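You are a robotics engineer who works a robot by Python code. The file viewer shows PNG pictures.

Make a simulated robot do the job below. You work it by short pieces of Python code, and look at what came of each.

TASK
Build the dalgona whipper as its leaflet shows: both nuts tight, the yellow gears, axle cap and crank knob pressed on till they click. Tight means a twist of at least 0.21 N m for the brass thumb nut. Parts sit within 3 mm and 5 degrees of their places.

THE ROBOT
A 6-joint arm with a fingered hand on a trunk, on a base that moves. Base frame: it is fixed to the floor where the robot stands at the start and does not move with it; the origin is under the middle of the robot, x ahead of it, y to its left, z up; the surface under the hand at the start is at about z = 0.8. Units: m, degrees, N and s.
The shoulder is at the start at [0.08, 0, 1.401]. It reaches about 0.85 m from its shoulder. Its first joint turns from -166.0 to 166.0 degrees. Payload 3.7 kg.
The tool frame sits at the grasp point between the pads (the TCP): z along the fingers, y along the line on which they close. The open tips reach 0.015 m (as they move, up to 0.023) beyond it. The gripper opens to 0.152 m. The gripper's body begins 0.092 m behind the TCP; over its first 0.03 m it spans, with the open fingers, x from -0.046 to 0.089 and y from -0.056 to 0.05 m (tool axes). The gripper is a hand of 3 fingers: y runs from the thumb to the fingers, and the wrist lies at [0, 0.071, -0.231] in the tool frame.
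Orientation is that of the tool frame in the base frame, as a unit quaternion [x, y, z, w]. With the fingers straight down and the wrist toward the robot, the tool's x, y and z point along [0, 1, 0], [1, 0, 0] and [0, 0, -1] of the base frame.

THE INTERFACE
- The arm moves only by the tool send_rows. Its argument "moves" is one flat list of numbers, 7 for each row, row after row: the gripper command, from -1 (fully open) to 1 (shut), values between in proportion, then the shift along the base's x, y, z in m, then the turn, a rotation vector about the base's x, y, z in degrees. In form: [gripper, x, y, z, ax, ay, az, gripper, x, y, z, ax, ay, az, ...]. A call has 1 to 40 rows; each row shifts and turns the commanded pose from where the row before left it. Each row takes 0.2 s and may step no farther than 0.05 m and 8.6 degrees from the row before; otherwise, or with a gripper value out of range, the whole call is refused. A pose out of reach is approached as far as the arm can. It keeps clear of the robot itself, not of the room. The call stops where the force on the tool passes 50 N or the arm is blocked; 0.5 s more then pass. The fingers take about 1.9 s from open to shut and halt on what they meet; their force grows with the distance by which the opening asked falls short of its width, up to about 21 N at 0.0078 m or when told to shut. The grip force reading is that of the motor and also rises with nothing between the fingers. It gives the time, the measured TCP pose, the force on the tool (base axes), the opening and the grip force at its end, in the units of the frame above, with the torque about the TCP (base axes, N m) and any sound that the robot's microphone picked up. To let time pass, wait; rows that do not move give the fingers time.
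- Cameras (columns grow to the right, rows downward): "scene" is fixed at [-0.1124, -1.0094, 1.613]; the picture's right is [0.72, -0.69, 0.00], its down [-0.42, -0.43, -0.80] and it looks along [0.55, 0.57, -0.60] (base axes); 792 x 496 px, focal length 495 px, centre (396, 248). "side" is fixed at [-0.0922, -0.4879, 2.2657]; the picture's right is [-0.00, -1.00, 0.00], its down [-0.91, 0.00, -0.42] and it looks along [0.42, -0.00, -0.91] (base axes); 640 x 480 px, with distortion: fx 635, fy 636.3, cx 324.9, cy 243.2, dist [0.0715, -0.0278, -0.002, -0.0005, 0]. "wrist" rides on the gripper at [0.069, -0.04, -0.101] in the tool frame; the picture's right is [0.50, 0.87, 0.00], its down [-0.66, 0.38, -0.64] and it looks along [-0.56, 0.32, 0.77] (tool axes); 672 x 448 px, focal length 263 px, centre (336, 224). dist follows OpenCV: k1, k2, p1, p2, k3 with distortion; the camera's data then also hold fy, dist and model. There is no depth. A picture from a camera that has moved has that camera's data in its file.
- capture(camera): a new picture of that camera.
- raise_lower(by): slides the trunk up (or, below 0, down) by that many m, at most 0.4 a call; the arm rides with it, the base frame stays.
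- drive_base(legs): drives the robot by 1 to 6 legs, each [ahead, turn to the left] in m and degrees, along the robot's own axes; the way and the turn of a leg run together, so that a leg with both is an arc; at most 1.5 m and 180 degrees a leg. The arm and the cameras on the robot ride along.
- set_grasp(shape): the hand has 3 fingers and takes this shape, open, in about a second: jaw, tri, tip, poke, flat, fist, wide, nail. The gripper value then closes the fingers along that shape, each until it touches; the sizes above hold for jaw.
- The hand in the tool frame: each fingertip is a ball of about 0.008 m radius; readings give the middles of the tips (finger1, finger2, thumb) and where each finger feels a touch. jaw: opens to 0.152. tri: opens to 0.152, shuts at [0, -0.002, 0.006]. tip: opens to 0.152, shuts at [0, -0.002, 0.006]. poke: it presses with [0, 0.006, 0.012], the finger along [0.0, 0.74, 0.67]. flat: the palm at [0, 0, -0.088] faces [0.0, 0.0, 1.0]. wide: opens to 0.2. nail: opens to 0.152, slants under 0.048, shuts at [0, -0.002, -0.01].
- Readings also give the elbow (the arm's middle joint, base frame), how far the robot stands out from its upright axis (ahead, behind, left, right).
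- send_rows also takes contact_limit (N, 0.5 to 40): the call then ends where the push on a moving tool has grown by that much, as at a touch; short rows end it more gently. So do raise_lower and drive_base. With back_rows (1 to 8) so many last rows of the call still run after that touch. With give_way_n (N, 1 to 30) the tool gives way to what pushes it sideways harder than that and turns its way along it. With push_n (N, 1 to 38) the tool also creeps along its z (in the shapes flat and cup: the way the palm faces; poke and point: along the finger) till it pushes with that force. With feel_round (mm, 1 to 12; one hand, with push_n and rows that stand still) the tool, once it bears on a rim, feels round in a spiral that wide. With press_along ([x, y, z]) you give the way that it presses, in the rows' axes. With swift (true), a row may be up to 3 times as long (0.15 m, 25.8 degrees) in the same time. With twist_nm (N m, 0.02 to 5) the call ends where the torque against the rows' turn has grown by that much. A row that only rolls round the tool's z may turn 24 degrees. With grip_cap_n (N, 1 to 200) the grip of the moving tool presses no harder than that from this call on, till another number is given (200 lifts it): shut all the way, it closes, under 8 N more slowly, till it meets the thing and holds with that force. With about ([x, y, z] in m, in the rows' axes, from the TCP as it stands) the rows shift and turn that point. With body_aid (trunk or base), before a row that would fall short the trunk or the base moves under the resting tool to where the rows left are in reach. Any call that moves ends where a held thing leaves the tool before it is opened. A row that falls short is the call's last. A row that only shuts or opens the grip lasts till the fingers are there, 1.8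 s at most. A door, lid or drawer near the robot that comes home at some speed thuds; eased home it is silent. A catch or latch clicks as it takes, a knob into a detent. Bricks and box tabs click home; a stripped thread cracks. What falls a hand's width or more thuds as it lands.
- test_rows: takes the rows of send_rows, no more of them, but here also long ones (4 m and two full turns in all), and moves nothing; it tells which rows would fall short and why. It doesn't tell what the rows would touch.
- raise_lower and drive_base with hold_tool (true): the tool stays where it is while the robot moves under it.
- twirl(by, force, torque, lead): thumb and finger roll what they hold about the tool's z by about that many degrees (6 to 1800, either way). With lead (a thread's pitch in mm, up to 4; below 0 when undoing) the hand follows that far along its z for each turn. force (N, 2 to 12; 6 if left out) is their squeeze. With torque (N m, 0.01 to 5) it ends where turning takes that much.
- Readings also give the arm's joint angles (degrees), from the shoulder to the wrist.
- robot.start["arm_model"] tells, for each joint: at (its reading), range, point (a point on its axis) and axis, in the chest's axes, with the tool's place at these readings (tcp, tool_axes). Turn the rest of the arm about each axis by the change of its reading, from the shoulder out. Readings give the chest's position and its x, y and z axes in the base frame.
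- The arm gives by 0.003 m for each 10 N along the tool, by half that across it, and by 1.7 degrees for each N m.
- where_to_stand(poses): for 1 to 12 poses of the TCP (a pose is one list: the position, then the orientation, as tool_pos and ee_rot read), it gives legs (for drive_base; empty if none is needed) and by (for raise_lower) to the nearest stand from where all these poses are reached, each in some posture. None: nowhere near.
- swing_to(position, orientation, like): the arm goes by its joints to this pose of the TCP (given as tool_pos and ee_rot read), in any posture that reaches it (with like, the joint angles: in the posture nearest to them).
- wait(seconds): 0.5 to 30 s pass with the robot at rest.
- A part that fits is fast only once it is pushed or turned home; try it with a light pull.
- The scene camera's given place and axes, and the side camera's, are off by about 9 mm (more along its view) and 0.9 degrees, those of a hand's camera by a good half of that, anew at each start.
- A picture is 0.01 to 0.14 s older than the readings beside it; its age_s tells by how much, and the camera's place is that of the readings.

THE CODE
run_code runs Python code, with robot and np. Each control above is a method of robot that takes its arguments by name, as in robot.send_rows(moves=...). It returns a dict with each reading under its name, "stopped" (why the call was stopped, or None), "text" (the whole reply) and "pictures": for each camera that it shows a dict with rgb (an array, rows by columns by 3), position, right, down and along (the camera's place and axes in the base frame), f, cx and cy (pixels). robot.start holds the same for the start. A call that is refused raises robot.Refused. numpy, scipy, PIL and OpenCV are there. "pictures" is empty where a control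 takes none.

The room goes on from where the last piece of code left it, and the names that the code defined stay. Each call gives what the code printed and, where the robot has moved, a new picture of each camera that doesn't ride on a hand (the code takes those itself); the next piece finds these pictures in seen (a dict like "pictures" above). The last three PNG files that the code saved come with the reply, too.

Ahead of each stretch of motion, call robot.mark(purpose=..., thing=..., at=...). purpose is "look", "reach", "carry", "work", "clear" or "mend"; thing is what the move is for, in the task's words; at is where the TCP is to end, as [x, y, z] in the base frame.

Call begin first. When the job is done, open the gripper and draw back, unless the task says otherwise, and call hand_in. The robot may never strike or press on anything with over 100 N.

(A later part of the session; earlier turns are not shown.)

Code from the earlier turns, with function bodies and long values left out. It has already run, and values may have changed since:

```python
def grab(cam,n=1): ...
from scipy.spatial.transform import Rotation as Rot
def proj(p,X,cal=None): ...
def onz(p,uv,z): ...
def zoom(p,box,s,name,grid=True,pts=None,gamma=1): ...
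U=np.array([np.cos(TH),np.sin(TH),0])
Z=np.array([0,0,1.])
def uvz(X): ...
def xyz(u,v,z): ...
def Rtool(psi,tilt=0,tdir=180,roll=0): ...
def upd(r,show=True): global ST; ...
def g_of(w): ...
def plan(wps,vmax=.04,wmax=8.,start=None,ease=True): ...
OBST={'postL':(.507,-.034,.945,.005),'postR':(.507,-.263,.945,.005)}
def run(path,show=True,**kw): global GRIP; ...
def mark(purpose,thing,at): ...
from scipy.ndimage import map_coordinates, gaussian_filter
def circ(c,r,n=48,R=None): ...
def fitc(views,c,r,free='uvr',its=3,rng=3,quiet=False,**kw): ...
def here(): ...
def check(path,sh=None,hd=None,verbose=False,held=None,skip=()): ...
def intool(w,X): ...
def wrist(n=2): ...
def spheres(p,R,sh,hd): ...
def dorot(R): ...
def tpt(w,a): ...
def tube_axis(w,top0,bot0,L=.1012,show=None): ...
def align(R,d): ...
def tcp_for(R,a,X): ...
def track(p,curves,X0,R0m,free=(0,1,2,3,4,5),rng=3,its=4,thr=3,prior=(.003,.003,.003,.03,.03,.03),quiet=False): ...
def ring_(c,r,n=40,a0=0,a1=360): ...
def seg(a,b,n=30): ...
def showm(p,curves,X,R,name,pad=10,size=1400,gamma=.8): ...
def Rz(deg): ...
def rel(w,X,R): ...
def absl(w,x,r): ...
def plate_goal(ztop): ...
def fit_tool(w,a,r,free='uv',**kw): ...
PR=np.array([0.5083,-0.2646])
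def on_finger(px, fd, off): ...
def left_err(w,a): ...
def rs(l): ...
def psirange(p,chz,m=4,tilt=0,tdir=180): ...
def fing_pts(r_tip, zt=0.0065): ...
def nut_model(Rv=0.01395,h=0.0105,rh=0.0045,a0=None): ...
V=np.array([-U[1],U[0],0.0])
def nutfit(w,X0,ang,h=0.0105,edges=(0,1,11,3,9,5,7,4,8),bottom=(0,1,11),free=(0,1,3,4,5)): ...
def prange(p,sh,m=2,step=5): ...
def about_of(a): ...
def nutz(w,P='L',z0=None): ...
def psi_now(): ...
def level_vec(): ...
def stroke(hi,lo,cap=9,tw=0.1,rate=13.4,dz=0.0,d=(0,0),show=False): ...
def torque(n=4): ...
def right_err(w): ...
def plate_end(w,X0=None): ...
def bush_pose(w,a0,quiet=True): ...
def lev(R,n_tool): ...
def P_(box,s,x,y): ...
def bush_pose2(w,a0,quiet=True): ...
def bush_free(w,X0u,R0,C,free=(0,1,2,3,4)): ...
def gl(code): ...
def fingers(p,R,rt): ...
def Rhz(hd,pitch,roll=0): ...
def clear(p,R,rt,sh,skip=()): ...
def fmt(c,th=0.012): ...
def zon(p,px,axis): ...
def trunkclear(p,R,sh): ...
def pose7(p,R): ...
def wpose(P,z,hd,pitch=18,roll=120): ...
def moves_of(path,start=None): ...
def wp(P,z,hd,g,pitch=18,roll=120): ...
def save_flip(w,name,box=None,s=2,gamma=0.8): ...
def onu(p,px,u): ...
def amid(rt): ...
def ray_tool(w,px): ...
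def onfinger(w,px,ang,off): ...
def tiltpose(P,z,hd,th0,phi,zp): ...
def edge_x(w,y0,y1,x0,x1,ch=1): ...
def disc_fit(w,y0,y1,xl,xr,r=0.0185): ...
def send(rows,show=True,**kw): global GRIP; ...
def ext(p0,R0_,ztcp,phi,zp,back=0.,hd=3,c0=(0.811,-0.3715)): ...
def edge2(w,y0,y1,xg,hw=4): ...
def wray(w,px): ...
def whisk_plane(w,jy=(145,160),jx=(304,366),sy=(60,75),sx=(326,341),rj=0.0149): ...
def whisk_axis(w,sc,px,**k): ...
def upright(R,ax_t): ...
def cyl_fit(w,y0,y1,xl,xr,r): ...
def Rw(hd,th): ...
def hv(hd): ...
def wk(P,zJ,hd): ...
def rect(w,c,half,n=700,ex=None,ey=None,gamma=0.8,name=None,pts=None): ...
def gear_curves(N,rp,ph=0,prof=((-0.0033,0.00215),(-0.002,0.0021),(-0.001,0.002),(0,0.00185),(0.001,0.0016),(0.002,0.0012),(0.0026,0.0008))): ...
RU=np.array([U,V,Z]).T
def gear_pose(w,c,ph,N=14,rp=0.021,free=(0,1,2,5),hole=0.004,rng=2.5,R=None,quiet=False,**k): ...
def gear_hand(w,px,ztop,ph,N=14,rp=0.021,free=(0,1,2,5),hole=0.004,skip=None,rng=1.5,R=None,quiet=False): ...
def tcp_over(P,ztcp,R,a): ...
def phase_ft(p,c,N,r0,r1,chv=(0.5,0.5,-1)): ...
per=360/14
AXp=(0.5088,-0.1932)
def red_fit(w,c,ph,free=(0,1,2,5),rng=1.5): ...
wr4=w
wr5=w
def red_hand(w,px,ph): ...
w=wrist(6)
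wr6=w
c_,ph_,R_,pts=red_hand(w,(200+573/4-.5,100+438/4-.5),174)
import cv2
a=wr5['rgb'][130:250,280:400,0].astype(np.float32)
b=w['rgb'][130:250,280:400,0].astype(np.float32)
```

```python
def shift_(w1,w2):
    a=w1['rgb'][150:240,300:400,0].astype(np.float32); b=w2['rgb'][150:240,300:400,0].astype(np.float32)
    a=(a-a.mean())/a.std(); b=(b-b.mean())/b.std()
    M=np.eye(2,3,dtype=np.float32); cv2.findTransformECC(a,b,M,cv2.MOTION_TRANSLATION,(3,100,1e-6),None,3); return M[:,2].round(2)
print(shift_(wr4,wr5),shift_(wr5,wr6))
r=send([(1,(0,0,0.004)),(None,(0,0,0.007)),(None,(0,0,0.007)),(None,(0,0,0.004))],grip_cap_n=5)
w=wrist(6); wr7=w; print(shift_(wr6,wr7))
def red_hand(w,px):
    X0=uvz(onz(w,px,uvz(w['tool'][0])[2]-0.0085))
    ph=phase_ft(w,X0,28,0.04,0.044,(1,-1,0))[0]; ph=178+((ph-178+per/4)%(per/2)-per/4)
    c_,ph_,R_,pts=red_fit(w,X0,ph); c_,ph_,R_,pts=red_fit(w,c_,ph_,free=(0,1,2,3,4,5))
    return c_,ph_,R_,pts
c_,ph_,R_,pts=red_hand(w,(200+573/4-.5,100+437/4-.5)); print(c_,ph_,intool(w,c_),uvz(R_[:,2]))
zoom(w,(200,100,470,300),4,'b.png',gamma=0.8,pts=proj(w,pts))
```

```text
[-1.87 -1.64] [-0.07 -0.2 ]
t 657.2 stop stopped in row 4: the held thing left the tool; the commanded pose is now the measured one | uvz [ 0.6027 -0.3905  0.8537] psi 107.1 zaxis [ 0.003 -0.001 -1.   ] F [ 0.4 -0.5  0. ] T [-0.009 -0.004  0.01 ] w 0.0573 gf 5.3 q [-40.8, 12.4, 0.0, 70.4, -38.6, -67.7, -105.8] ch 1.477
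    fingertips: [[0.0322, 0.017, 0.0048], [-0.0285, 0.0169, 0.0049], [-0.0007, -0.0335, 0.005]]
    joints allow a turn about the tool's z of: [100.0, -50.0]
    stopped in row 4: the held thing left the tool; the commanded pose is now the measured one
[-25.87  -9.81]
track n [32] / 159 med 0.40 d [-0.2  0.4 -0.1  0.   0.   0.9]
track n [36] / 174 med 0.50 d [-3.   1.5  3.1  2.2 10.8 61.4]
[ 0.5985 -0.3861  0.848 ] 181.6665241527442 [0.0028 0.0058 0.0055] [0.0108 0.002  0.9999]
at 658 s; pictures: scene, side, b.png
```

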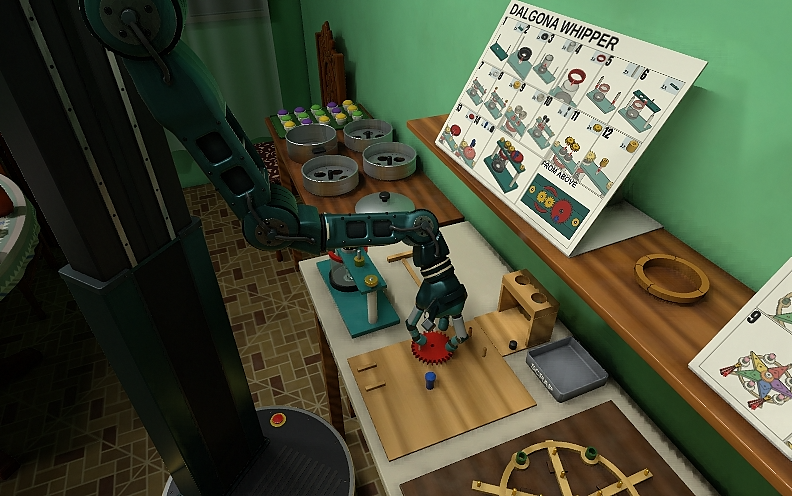

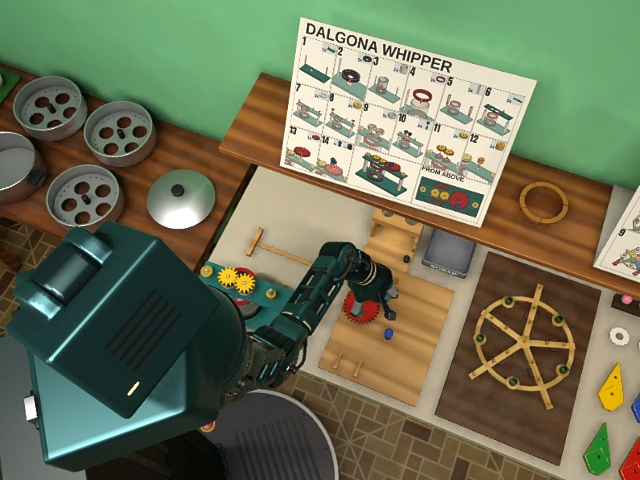

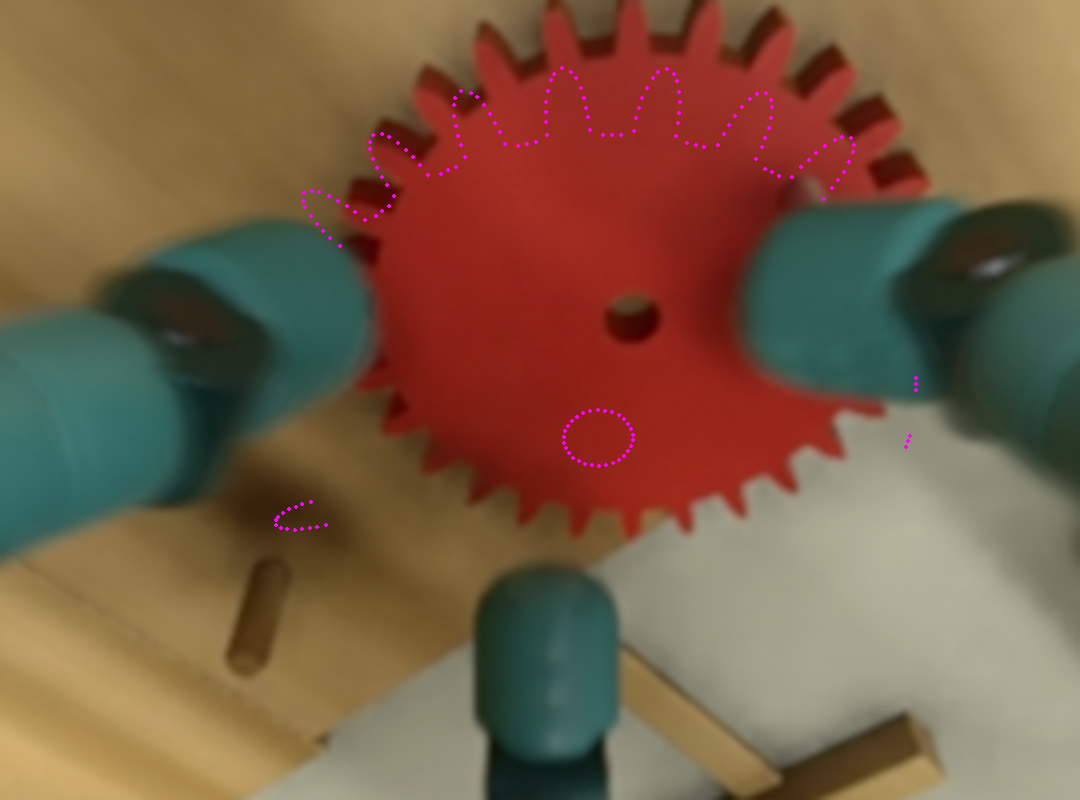

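```python
r=upd(robot.capture(camera='wrist'),False) if False else None
w=wrist(6); wr8=w; sd=grab('side',8)
save_flip(w,'c.png',(200,60,500,300),3.5 if False else 3)
X0=uvz(onz(w,(200+633/4-.5,100+317/4-.5),0.8148)); print(X0)
ph=phase_ft(w,X0,28,0.04,0.044,(1,-1,0)); print(ph)
ph=178+((ph[0]-178+per/4)%(per/2)-per/4)
c_,ph_,R_,pts=red_fit(w,X0,ph); print(c_,ph_)
zoom(w,(260,80,460,260),5,'b.png',gamma=0.8,pts=proj(w,pts))
rect(sd,xyz(*c_),0.06,700,name='a.png')
```

```text
[ 0.5953 -0.3802  0.8148]
(np.float64(-1.6), np.float64(10.6))
track n [320] / 321 med 0.21 d [ 0.3  0.1 -0.1  0.   0.  -0.8]
[ 0.5955 -0.3799  0.8147] 178.35361586427004
at 659 s; pictures: c.png, b.png, a.png
```

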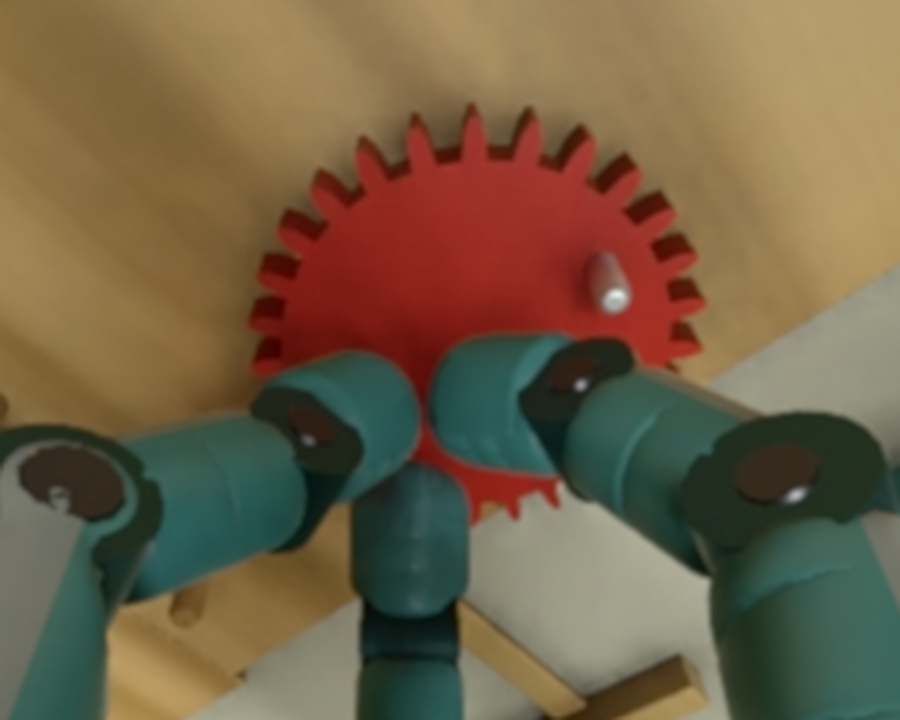

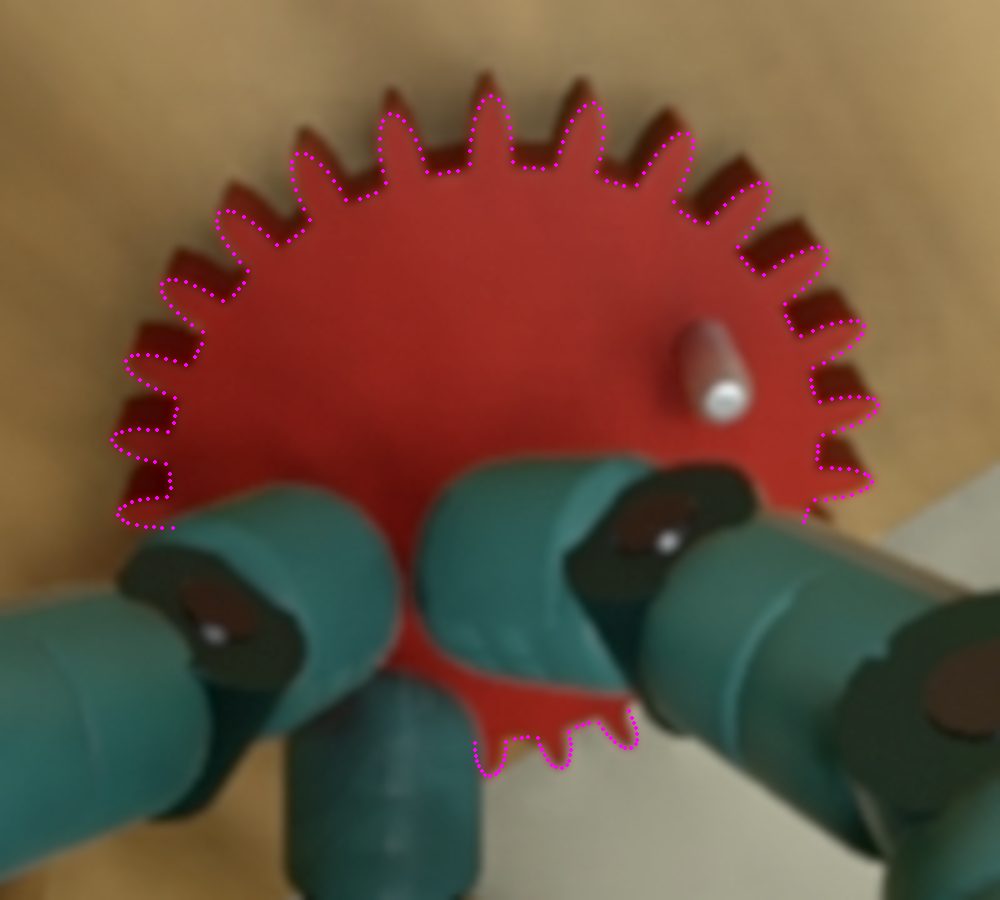

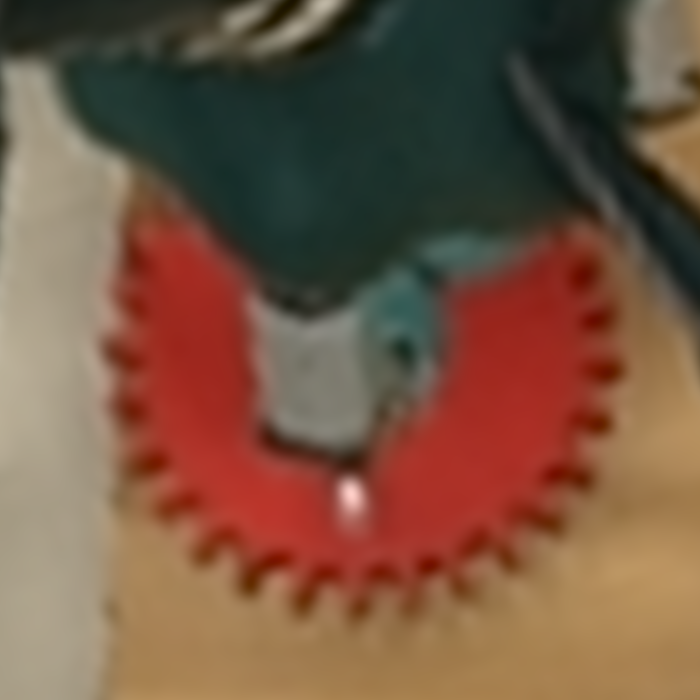

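```python
RC=c_[:2].copy(); phR=ph_
pin=RC+0.03*np.array([np.cos(np.radians(phR)),np.sin(np.radians(phR))]); print(pin, zon(w,(260+727/5-.5,80+398/5-.5),pin), uvz(onz(w,(260+708/5-.5,80+352/5-.5),0.8147)))
OBST.pop('red'); OBST.pop('rpin')
path=plan([((pin[0],pin[1],0.848),Rtool(122),g_of(0.02))],vmax=.015,wmax=6)
path=[(p,R,g_of(0.02)) for p,R,g in path]
mark('mend','red gear',(pin[0],pin[1],0.848))
r=run(path,grip_cap_n=15)
w=wrist(6); wr9=w; print(here())
c_,ph_,R_,pts=red_fit(w,(RC[0],RC[1],0.8147),phR,rng=2); print(c_,ph_)
pin=c_[:2]+0.03*np.array([np.cos(np.radians(ph_)),np.sin(np.radians(ph_))])
zoom(w,(290,140,390,230),9,'b.png',gamma=0.8,pts=proj(w,np.vstack([circ((*pin,z_),0.003,16) for z_ in (c_[2],c_[2]+0.014)])))
```

```text
[ 0.5656 -0.3791] [ 0.5658 -0.3791  0.8284] [ 0.566  -0.3777  0.8147]
t 660.8 stop None | uvz [ 0.5652 -0.3811  0.848 ] psi 121.9 zaxis [-0.001 -0.003 -1.   ] F [ 0.2  0.5 -0.4] T [-0.016  0.015 -0.04 ] w 0.0185 gf 0.1 q [-40.1, 2.9, 0.0, 81.6, -33.8, -60.0, -121.0] ch 1.477
    fingertips: [[0.0158, 0.0091, 0.0053], [-0.016, 0.0097, 0.0061], [0.0003, -0.0175, 0.0063]]
    joints allow a turn about the tool's z of: [310.0, -30.0]
[ 0.5652 -0.38    0.8471]
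track n [344] / 345 med 0.28 d [ 0.1 -0.2 -1.1  0.   0.  -1.7]
[ 0.5957 -0.3801  0.8136] 178.25737994974455
at 661 s; pictures: scene, side, b.png
```

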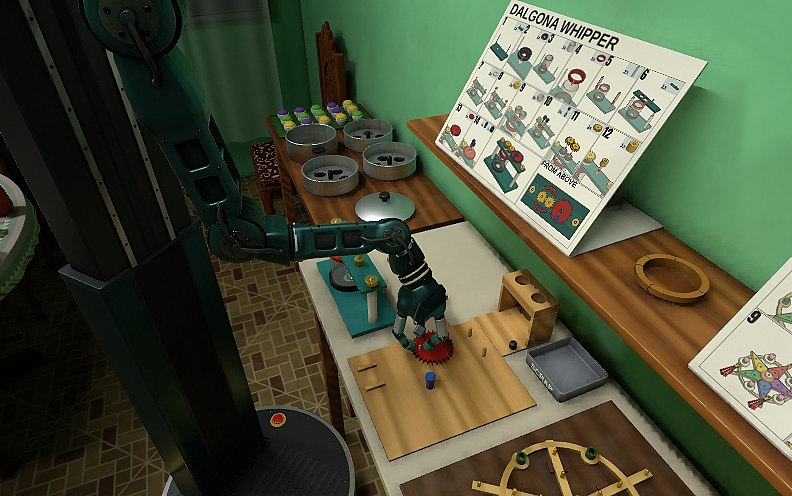

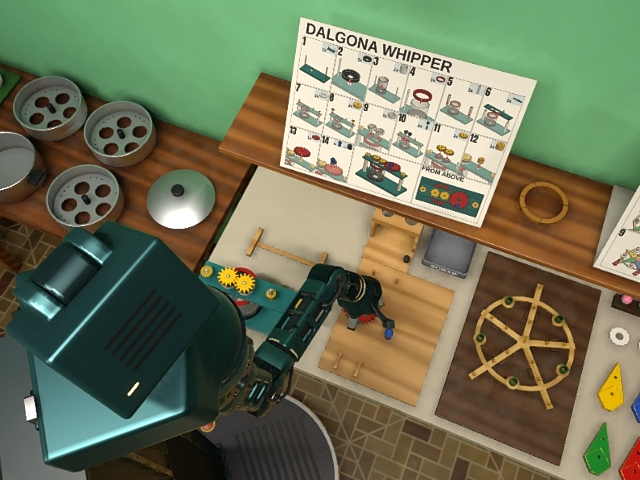

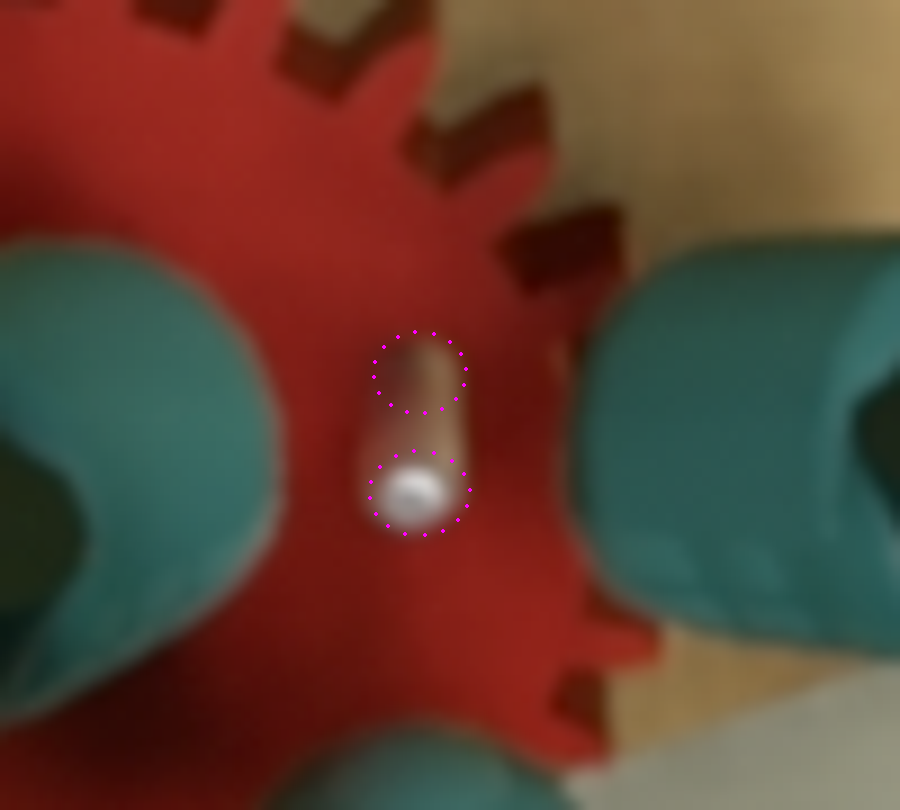

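```python
mark('reach','red gear',(0.5659,-0.3793,0.83))
r=send([(g_of(0.014),(0.0004,0.0004,-0.005)),(None,(0.0002,0.0002,-0.005)),(None,(0,0,-0.004)),(None,(0,0,-0.003)),(None,(0,0,-0.003)),(None,(0,0,-0.002))],contact_limit=3)
r=send([(1,(0,0,0)),(None,(0,0,0)),(None,(0,0,0))],grip_cap_n=15,push_n=3)
w=wrist(6); wr10=w; print(here())
assert all(t is not None for t in r['touch']) and r['grip_force']>8
mark('carry','red gear',here()+np.array([0,0,0.018]))
r=send([(None,(0,0,0.003)),(None,(0,0,0.005)),(None,(0,0,0.006)),(None,(0,0,0.004))])
w=wrist(6); wr11=w; print(here())
zoom(w,(180,100,420,300),4,'b.png',gamma=0.8)
sc=grab('scene',6); zoom(sc,(400,305,470,375),12,'a.png',gamma=0.7)
```

```text
t 662.4 stop stopped in row 6: the force on the tool changed by as much as was asked; the commanded pose now lies on the row's line, as far along as the tool got | uvz [ 0.5675 -0.3788  0.831 ] psi 121.8 zaxis [-0.    -0.004 -1.   ] F [ 0.4 -0.   1.2] T [-0.032 -0.001  0.   ] w 0.014 gf 0.1 q [-40.4, 3.8, 0.0, 76.9, -35.3, -57.0, -118.1] ch 1.477
    fingertips: [[0.0131, 0.008, 0.006], [-0.0133, 0.0084, 0.0054], [0.0003, -0.0155, 0.0058]]
    touch: [[0.0119, 0.0057, 0.0162], -, -]
    joints allow a turn about the tool's z of: [310.0, -30.0]
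    stopped in row 6: the force on the tool changed by as much as was asked; the commanded pose now lies on the row's line, as far along as the tool got
t 663.8 stop None | uvz [ 0.5671 -0.3787  0.8308] psi 121.8 zaxis [-0.    -0.004 -1.   ] F [-0.8 -0.1  2. ] T [-0.029  0.021 -0.01 ] w 0.0009 gf 15.0 q [-40.4, 3.9, 0.0, 76.7, -35.3, -57.0, -118.1] ch 1.477
    mean force: [0.05, 0.41, 3.24]
    fingertips: [[0.0093, 0.0049, 0.0059], [-0.006, 0.0034, 0.0048], [-0.0003, -0.0076, 0.0056]]
    touch: [[0.0052, 0.0025, 0.008], [-0.0011, 0.0009, 0.0054], [0.001, -0.0039, 0.0067]]
    joints allow a turn about the tool's z of: [310.0, -30.0]
[ 0.5666 -0.3791  0.8307]
t 665.1 stop None | uvz [ 0.5659 -0.3789  0.8493] psi 122.0 zaxis [ 0.003 -0.005 -1.   ] F [ 0.1  0.5 -0.3] T [-0.022  0.002  0.01 ] w 0.0013 gf 14.9 q [-40.4, 2.8, 0.0, 82.0, -33.9, -60.4, -120.9] ch 1.477
    fingertips: [[0.0086, 0.0051, 0.0069], [-0.006, 0.0034, 0.0048], [-0.0003, -0.0076, 0.0056]]
    touch: [[0.0042, 0.0025, 0.0066], [-0.0005, 0.0011, 0.0045], [0.0007, -0.003, 0.0062]]
    joints allow a turn about the tool's z of: [310.0, -30.0]
[ 0.5663 -0.3791  0.8488]
at 665 s; pictures: scene, side, b.png, a.png
```

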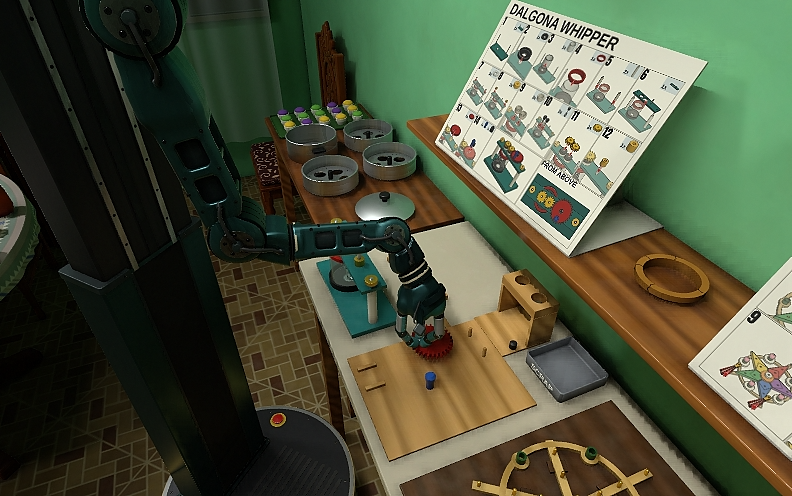

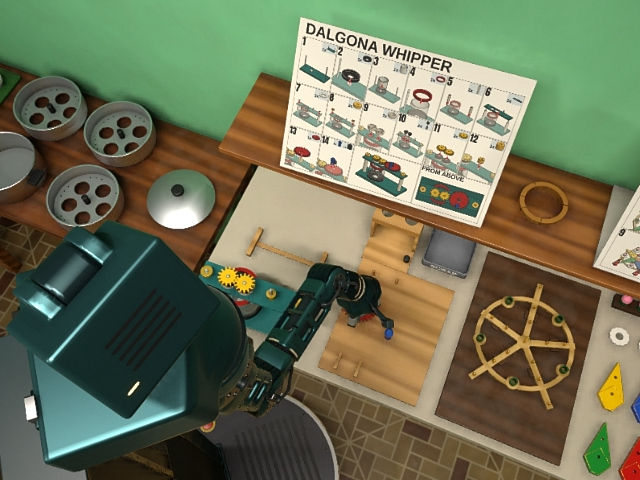

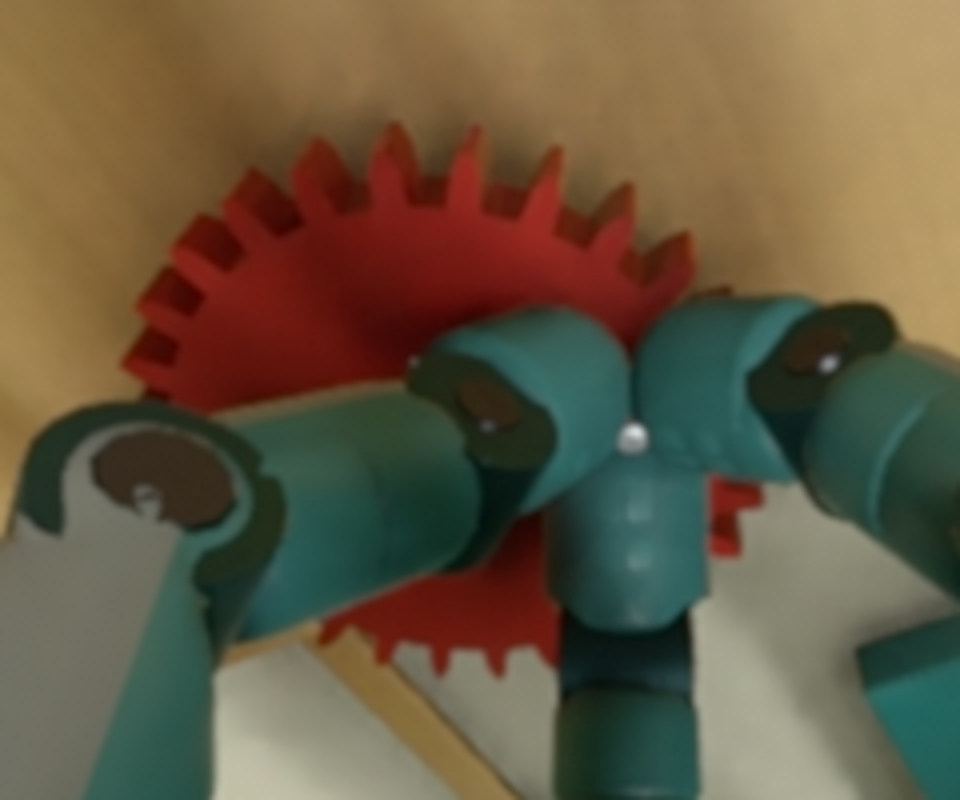

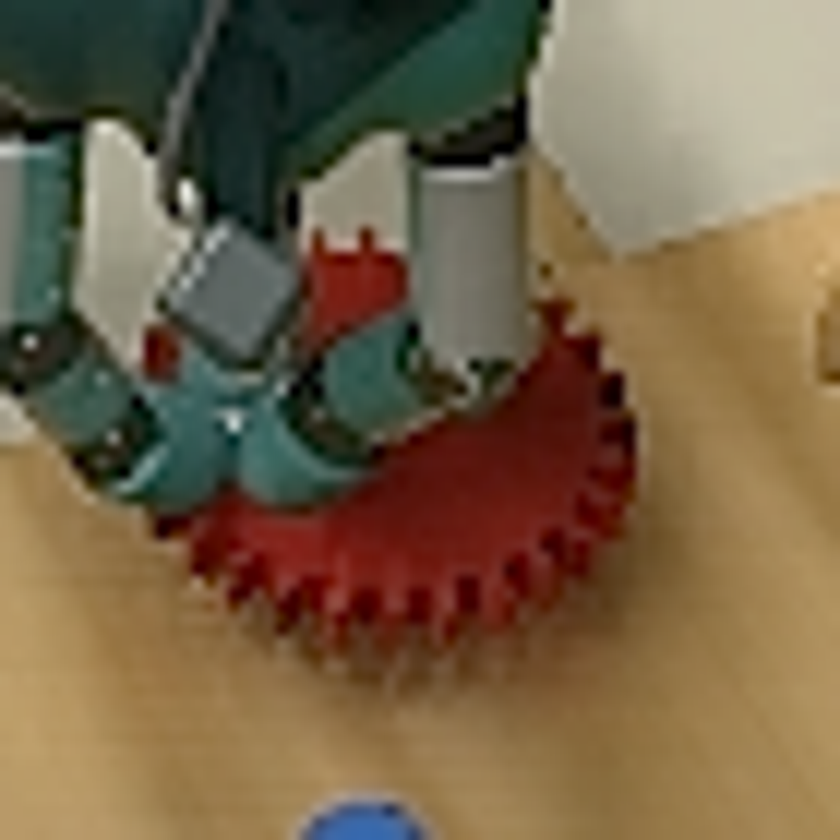

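```python
CSR=gear_curves(28,0.042)
def red_vis(w,X,R):
    img=w['rgb'].astype(float); keep=[]
    for c_ in CSR:
        ci=c_*(1-0.004/np.linalg.norm(c_.mean(0))); ok=True
        for cc,need in ((ci,0.9),):
            ii=np.clip(np.round(proj(w,X+cc@R.T)).astype(int),0,[671,447]); col=img[ii[:,1],ii[:,0]]
            if (col[:,0]>col[:,1]*1.9).mean()<need: ok=False
        ii=np.clip(np.round(proj(w,X+c_@R.T)).astype(int),0,[671,447]); col=img[ii[:,1],ii[:,0]]
        if (col[:,0]<col[:,1]*0.8).mean()>0.1: ok=False
        if ok: keep.append(c_)
    return keep
def red_score(w,X,R,keep):
    img=gaussian_filter(w['rgb'].astype(float),(.6,.6,0)); g=np.sqrt((np.gradient(img,axis=0)**2+np.gradient(img,axis=1)**2).sum(2))
    uv=proj(w,X+np.vstack(keep)@R.T); return np.sqrt(map_coordinates(g,[uv[:,1],uv[:,0]],order=1)).mean()
def red_6(w,X,R,piv,tilts=(0,3,6,9,12),rolls=(0,),yaws=(0,)):
    out=[]
    for t in tilts:
      for ro in rolls:
        for ya in yaws:
            Q=Rot.from_rotvec(-R[:,1]*np.radians(t)+R[:,0]*np.radians(ro)+R[:,2]*np.radians(ya)).as_matrix()
            X1=piv+Q@(X-piv); R1=Q@R; keep=red_vis(w,X1,R1)
            if len(keep)<8: continue
            X2,R2_=track(w,keep,X1,R1,rng=1.5,its=6,thr=1.5,quiet=True,prior=(.001,.001,.001,.03,.03,.03))
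            out.append((red_score(w,X2,R2_,keep),t,X2,R2_,keep))
    out.sort(key=lambda o:-o[0])
    for o in out[:4]: print(round(o[0],2),o[1],uvz(o[2]),uvz(o[3][:,2]),'ph %.1f'%(np.degrees(np.arctan2(o[3][:,0]@V,o[3][:,0]@U))%360),len(o[4]))
    return out[0][2:]
Rg=Rot.from_rotvec(Z*np.radians(178.3)).as_matrix()@RU
Xa,Ra,ka=red_6(wr10,xyz(0.5962,-0.380,0.8145),Rg,wr10['tool'][0]-0.006*Z,tilts=(0,),yaws=(-2,0,2))
p1,R1_=wr10['tool']; p2,R2t=wr11['tool']
Xb=p2+R2t@R1_.T@(Xa-p1); Rb=R2t@R1_.T@Ra
print('test dir',uvz(Rot.from_rotvec(-Rb[:,1]*0.1).as_matrix()@(Xb-p2)-(Xb-p2)))
Xb,Rb,kb=red_6(wr11,Xb,Rb,p2-0.006*Z,tilts=(0,2,4,6,8,10),rolls=(-2,0,2))
zoom(wr11,(180,100,420,300),4,'b.png',gamma=0.8,pts=proj(wr11,np.vstack(kb)@Rb.T+Xb))
zoom(wr10,(180,100,420,300),4,'a.png',gamma=0.8,pts=proj(wr10,np.vstack(ka)@Ra.T+Xa))
```

```text
3.99 0 [ 0.5946 -0.3787  0.8139] [0.0001 0.0064 1.    ] ph 182.1 23
3.95 0 [ 0.5945 -0.3788  0.8141] [0.0037 0.0063 1.    ] ph 182.2 24
3.71 0 [ 0.595  -0.3796  0.8153] [ 0.0048 -0.0172  0.9998] ph 180.9 23
test dir [-0.0018 -0.0001 -0.0027]
4.19 4 [ 0.5945 -0.3788  0.8319] [ 0.0068 -0.0077  0.9999] ph 182.0 26
4.19 2 [ 0.5945 -0.3788  0.8318] [ 0.0058 -0.0066  1.    ] ph 182.0 28
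4.18 6 [ 0.5944 -0.3789  0.8319] [ 0.0179 -0.0103  0.9998] ph 182.0 25
4.12 0 [ 0.5944 -0.3788  0.8319] [ 0.0075 -0.0078  0.9999] ph 182.0 26
at 665 s; pictures: b.png, a.png
```

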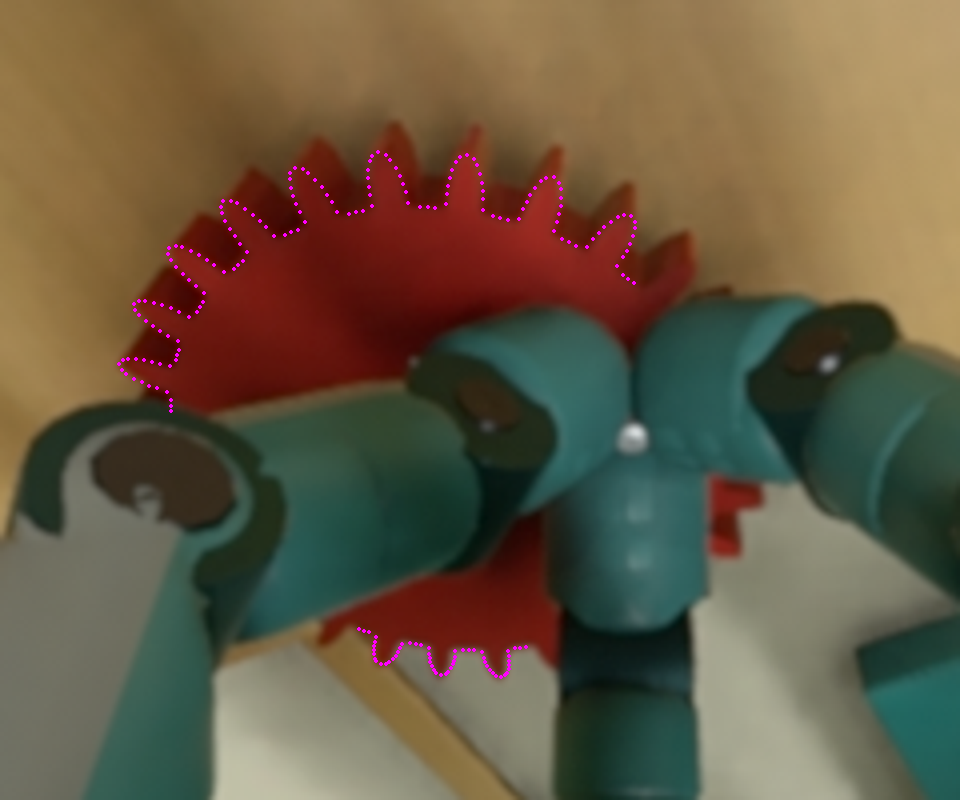

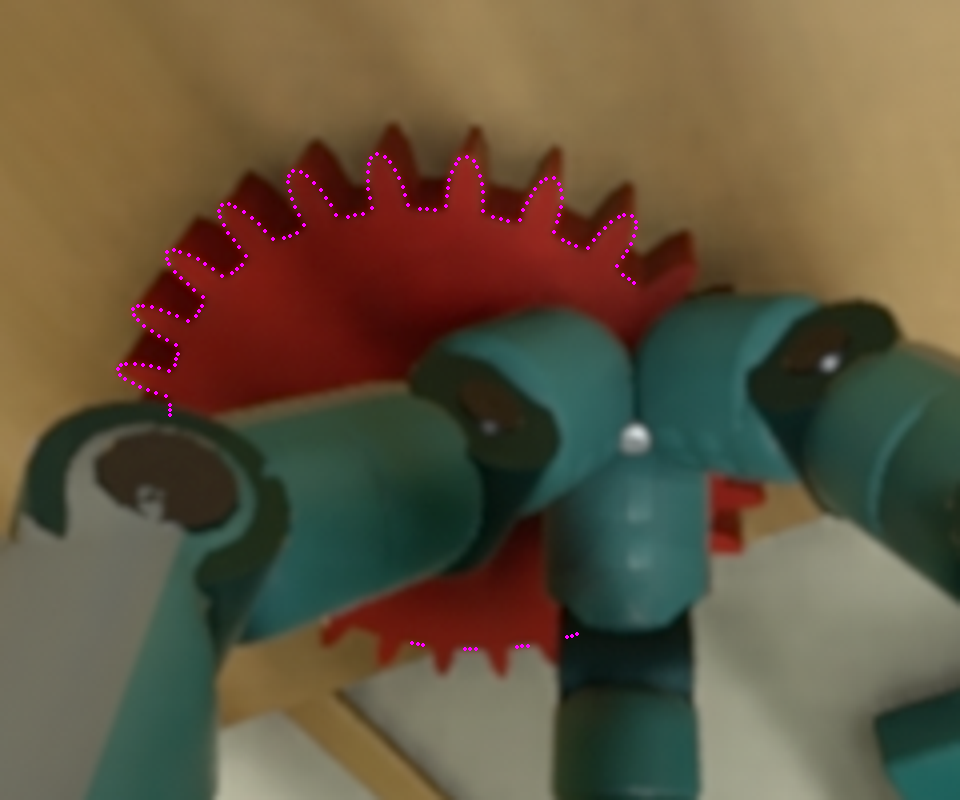

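```python
p2,R2t=wr11['tool']; Xt=(Xb-p2)@R2t; Rt=R2t.T@Rb; print(Xt)
def red_pose(C,ztop,ph):
    Rg=Rot.from_rotvec(Z*np.radians(ph)).as_matrix()@RU; R=Rg@Rt.T; return (tuple(uvz(xyz(C[0],C[1],ztop)-R@Xt)),R,None)
wps=[red_pose((0.593,-0.376),0.90,182.5),red_pose((0.57,-0.30),0.972,184.5),red_pose((0.53,-0.225),0.982,185),red_pose(AXp,0.9775,183.4)]
path=plan(wps,vmax=.032,wmax=4)
held=[(tuple(Xt+Rt@np.array([0.04*np.cos(a),0.04*np.sin(a),-0.004])),0.005) for a in np.linspace(0,6.28,20)]+[(tuple(Xt+Rt@np.array([0.02*np.cos(a),0.02*np.sin(a),-0.004])),0.005) for a in np.linspace(0,6.28,10)]
check(path,held=held)
t_=robot.test_rows(moves=moves_of(path))['text']; print(t_)
```

```text
[-0.0241 -0.0145  0.017 ]
rows 11 min shelf,table,obst,margin [0.092 0.102 0.009 5.584] {'axle': 0.009, 'g2': 0.019} max dq [7. 1. 0. 8. 2. 6. 6.] end q [ -82.   -5.    0.  122.  -44. -109. -110.]
every row is in reach
fingertips at the last pose, as now bent (base frame): [[0.374, -0.346, 0.988], [0.388, -0.345, 0.989], [0.384, -0.357, 0.989]]
at 665 s; pictures: scene, side
```

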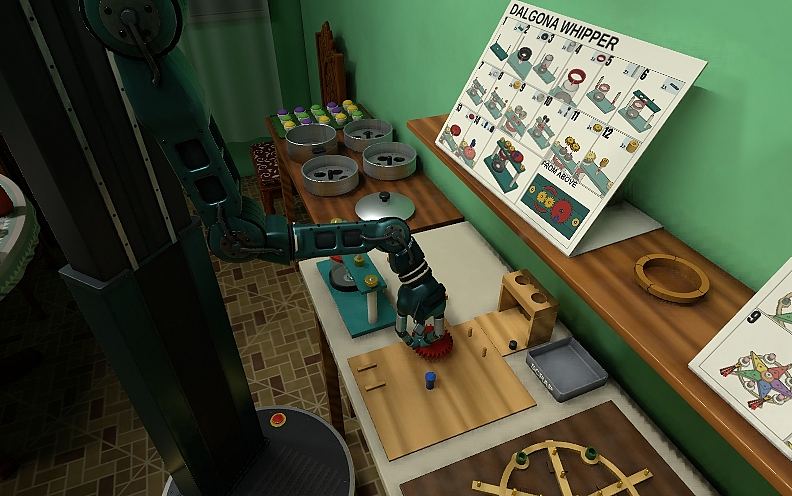

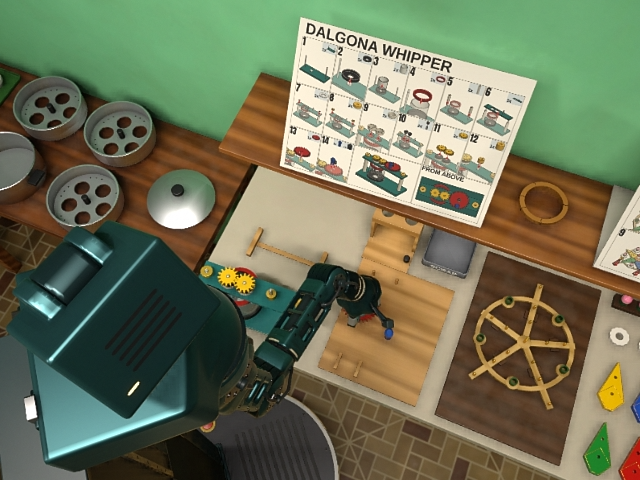

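```python
mark('carry','red gear',wps[-1][0])
r=run(path)
w=wrist(6); wr12=w; print(here())
p2,R2t=w['tool']
Xb,Rb,kb=red_6(w,p2+R2t@Xt,R2t@Rt,p2-0.006*Z,tilts=(0,1.5,3),rolls=(-1,0,1),yaws=(-1.5,0,1.5))
c1,ph1,R1,pts1=gear_hand(w,(0.5084,-0.1296,0.9495),None,-4,hole=None,rng=2); print(c1,ph1)
nr=fitc([w],(PR[0],PR[1],0.9375),0.0138,free='uv',rng=2)
zoom(w,(180,60,460,330),3.5,'b.png',gamma=0.8,pts=proj(w,np.vstack([np.vstack(kb)@Rb.T+Xb,pts1,circ((*PR[:2],0.9375),0.0138,30)])))
sc=grab('scene',6); zoom(sc,(325,205,395,285),12,'a.png',gamma=0.7)
```

```text
t 668.0 stop None | uvz [ 0.4815 -0.1945  0.9938] psi 123.4 zaxis [ 0.005 -0.002 -1.   ] F [-0.1  0.5 -1.5] T [ 0.025  0.02  -0.01 ] w 0.0004 gf 15.1 q [-81.1, -4.9, 0.0, 122.5, -43.3, -109.1, -110.0] ch 1.477
    fingertips: [[0.0086, 0.0051, 0.0069], [-0.006, 0.0034, 0.0048], [-0.0003, -0.0076, 0.0056]]
    touch: [[0.005, 0.0007, 0.0068], [-0.0012, 0.0012, 0.0049], [0.0011, -0.0028, 0.0056]]
    joints allow a turn about the tool's z of: [10.0, -60.0]
[ 0.4819 -0.1949  0.9937]
5.17 3 [ 0.5103 -0.1931  0.9759] [ 0.0051 -0.0134  0.9999] ph 184.1 24
5.16 3 [ 0.5104 -0.193   0.9758] [ 0.0053 -0.0169  0.9998] ph 184.1 24
5.15 3 [ 0.5103 -0.1931  0.9759] [ 0.0037 -0.0156  0.9999] ph 184.1 24
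5.11 3 [ 0.5102 -0.1932  0.9761] [ 0.0066 -0.0151  0.9999] ph 184.1 24
track n [72] / 72 med 0.28 d [  0.4   1.   -0.6   0.    0.  -20. ]
[ 0.5084 -0.1285  0.9489] -5.144941822042686
fit [ 0.5081 -0.2643  0.9375  0.0138] n [66] med res 0.42
at 668 s; pictures: scene, side, b.png, a.png
```

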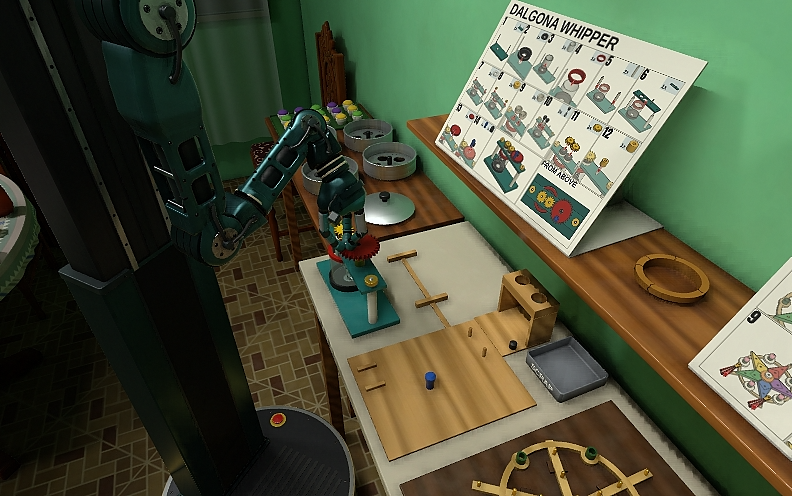

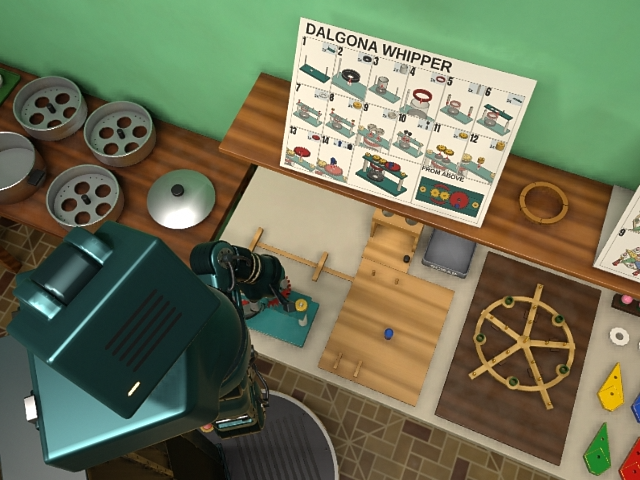

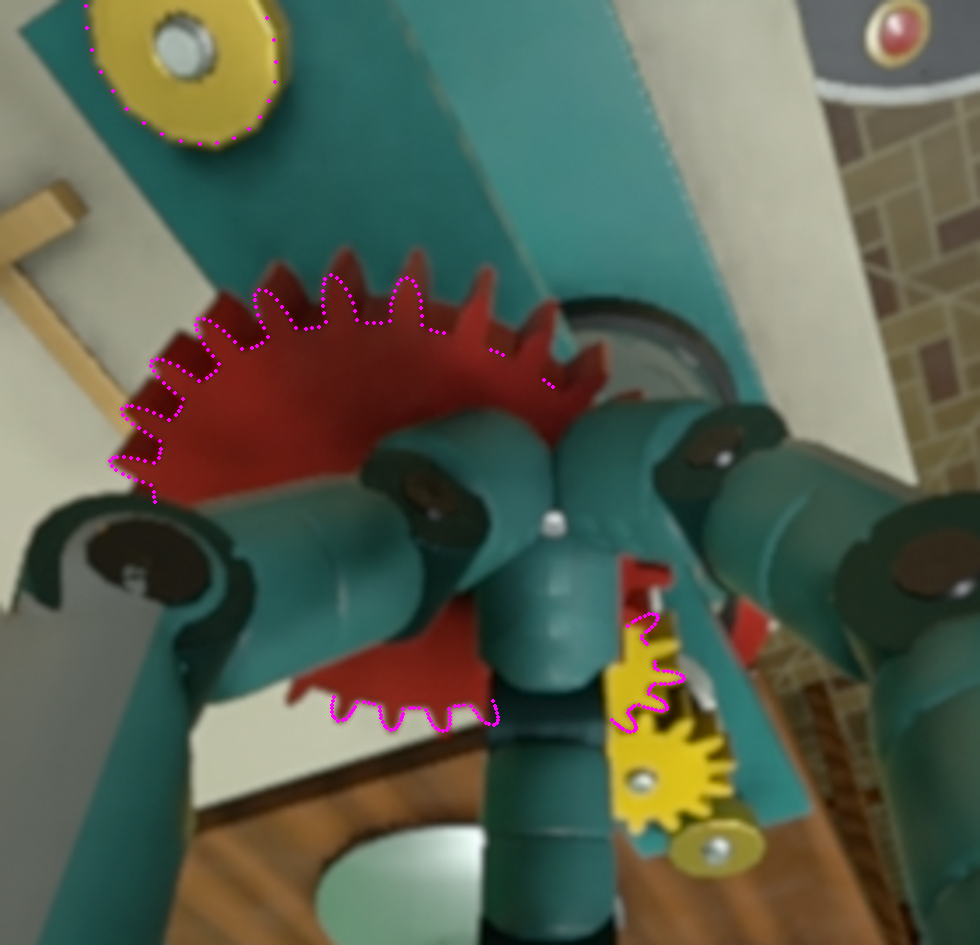

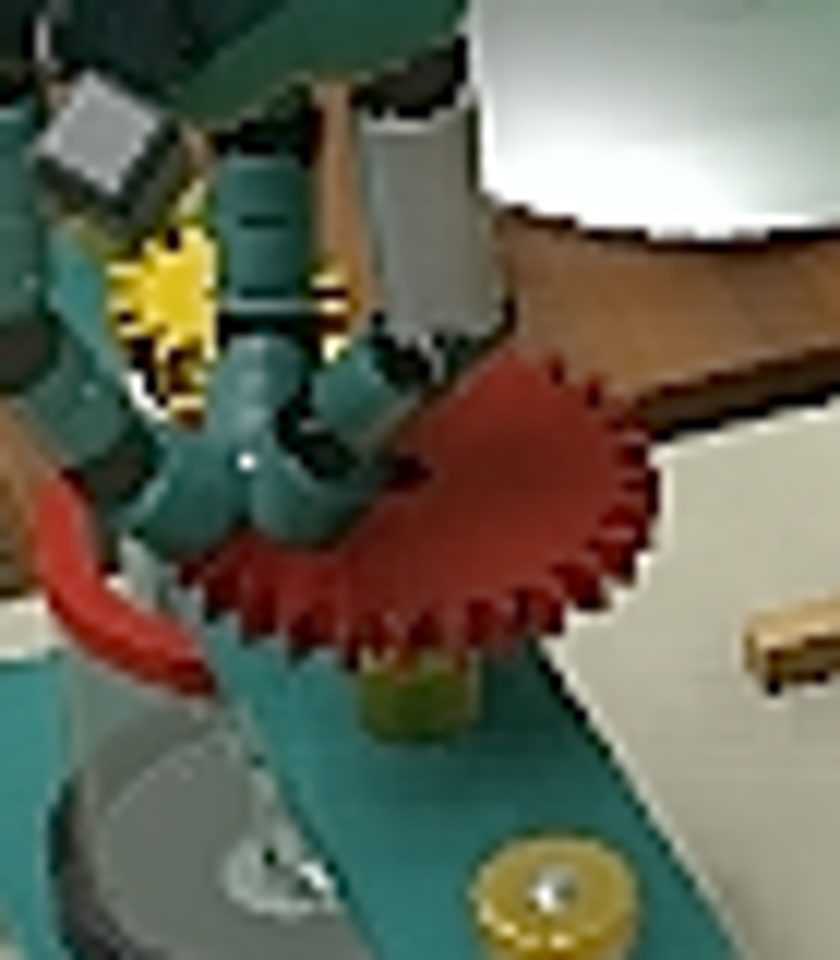

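```python
mark('carry','red gear',here()+np.array([-0.0013,0,-0.028]))
r=send([(None,(-0.0012,0.0001,-0.002))]+[(None,(0,0,-0.0025))]*3+[(None,(0,0,-0.003))]*7,contact_limit=2)
w=wrist(6); wr13=w; print(here())
p2,R2t=w['tool']
Xb,Rb,kb=red_6(w,p2+R2t@Xt,R2t@Rt,p2-0.006*Z,tilts=(-6,-3,0,1.5,3),rolls=(-1,0,1),yaws=(-1.5,0,1.5))
zoom(w,(180,60,460,330),3.5,'b.png',gamma=0.8,pts=proj(w,np.vstack([np.vstack(kb)@Rb.T+Xb])))
sc=grab('scene',6); zoom(sc,(325,205,395,285),12,'a.png',gamma=0.7)
```

```text
t 670.7 stop stopped in row 11: the force on the tool changed by as much as was asked; the commanded pose now lies on the row's line, as far along as the tool got | uvz [ 0.4797 -0.1939  0.9681] psi 123.4 zaxis [ 0.005 -0.002 -1.   ] F [ 2.1 -0.5 -1.4] T [ 0.    0.   -0.01] w 0.0002 gf 14.6 q [-81.4, -6.3, 0.0, 118.1, -42.1, -104.9, -105.6] ch 1.477
    fingertips: [[0.0062, 0.004, 0.0044], [-0.0045, 0.0032, 0.0056], [0.0003, -0.0076, 0.0057]]
    touch: [[0.004, 0.0011, 0.0042], [-0.0009, 0.0008, 0.0047], [0.0008, -0.0029, 0.0046]]
    joints allow a turn about the tool's z of: [10.0, -60.0]
    stopped in row 11: the force on the tool changed by as much as was asked; the commanded pose now lies on the row's line, as far along as the tool got
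[ 0.48   -0.1939  0.9685]
4.92 1.5 [ 0.5079 -0.1928  0.9527] [ 0.0275 -0.0142  0.9995] ph 184.4 24
4.88 3 [ 0.5079 -0.1928  0.9527] [ 0.0262 -0.0133  0.9996] ph 184.4 24
4.82 1.5 [ 0.5079 -0.1928  0.9526] [ 0.025  -0.0134  0.9996] ph 184.4 25
4.82 1.5 [ 0.5079 -0.1928  0.9527] [ 0.0252 -0.014   0.9996] ph 184.4 25
at 671 s; pictures: scene, side, b.png, a.png
```

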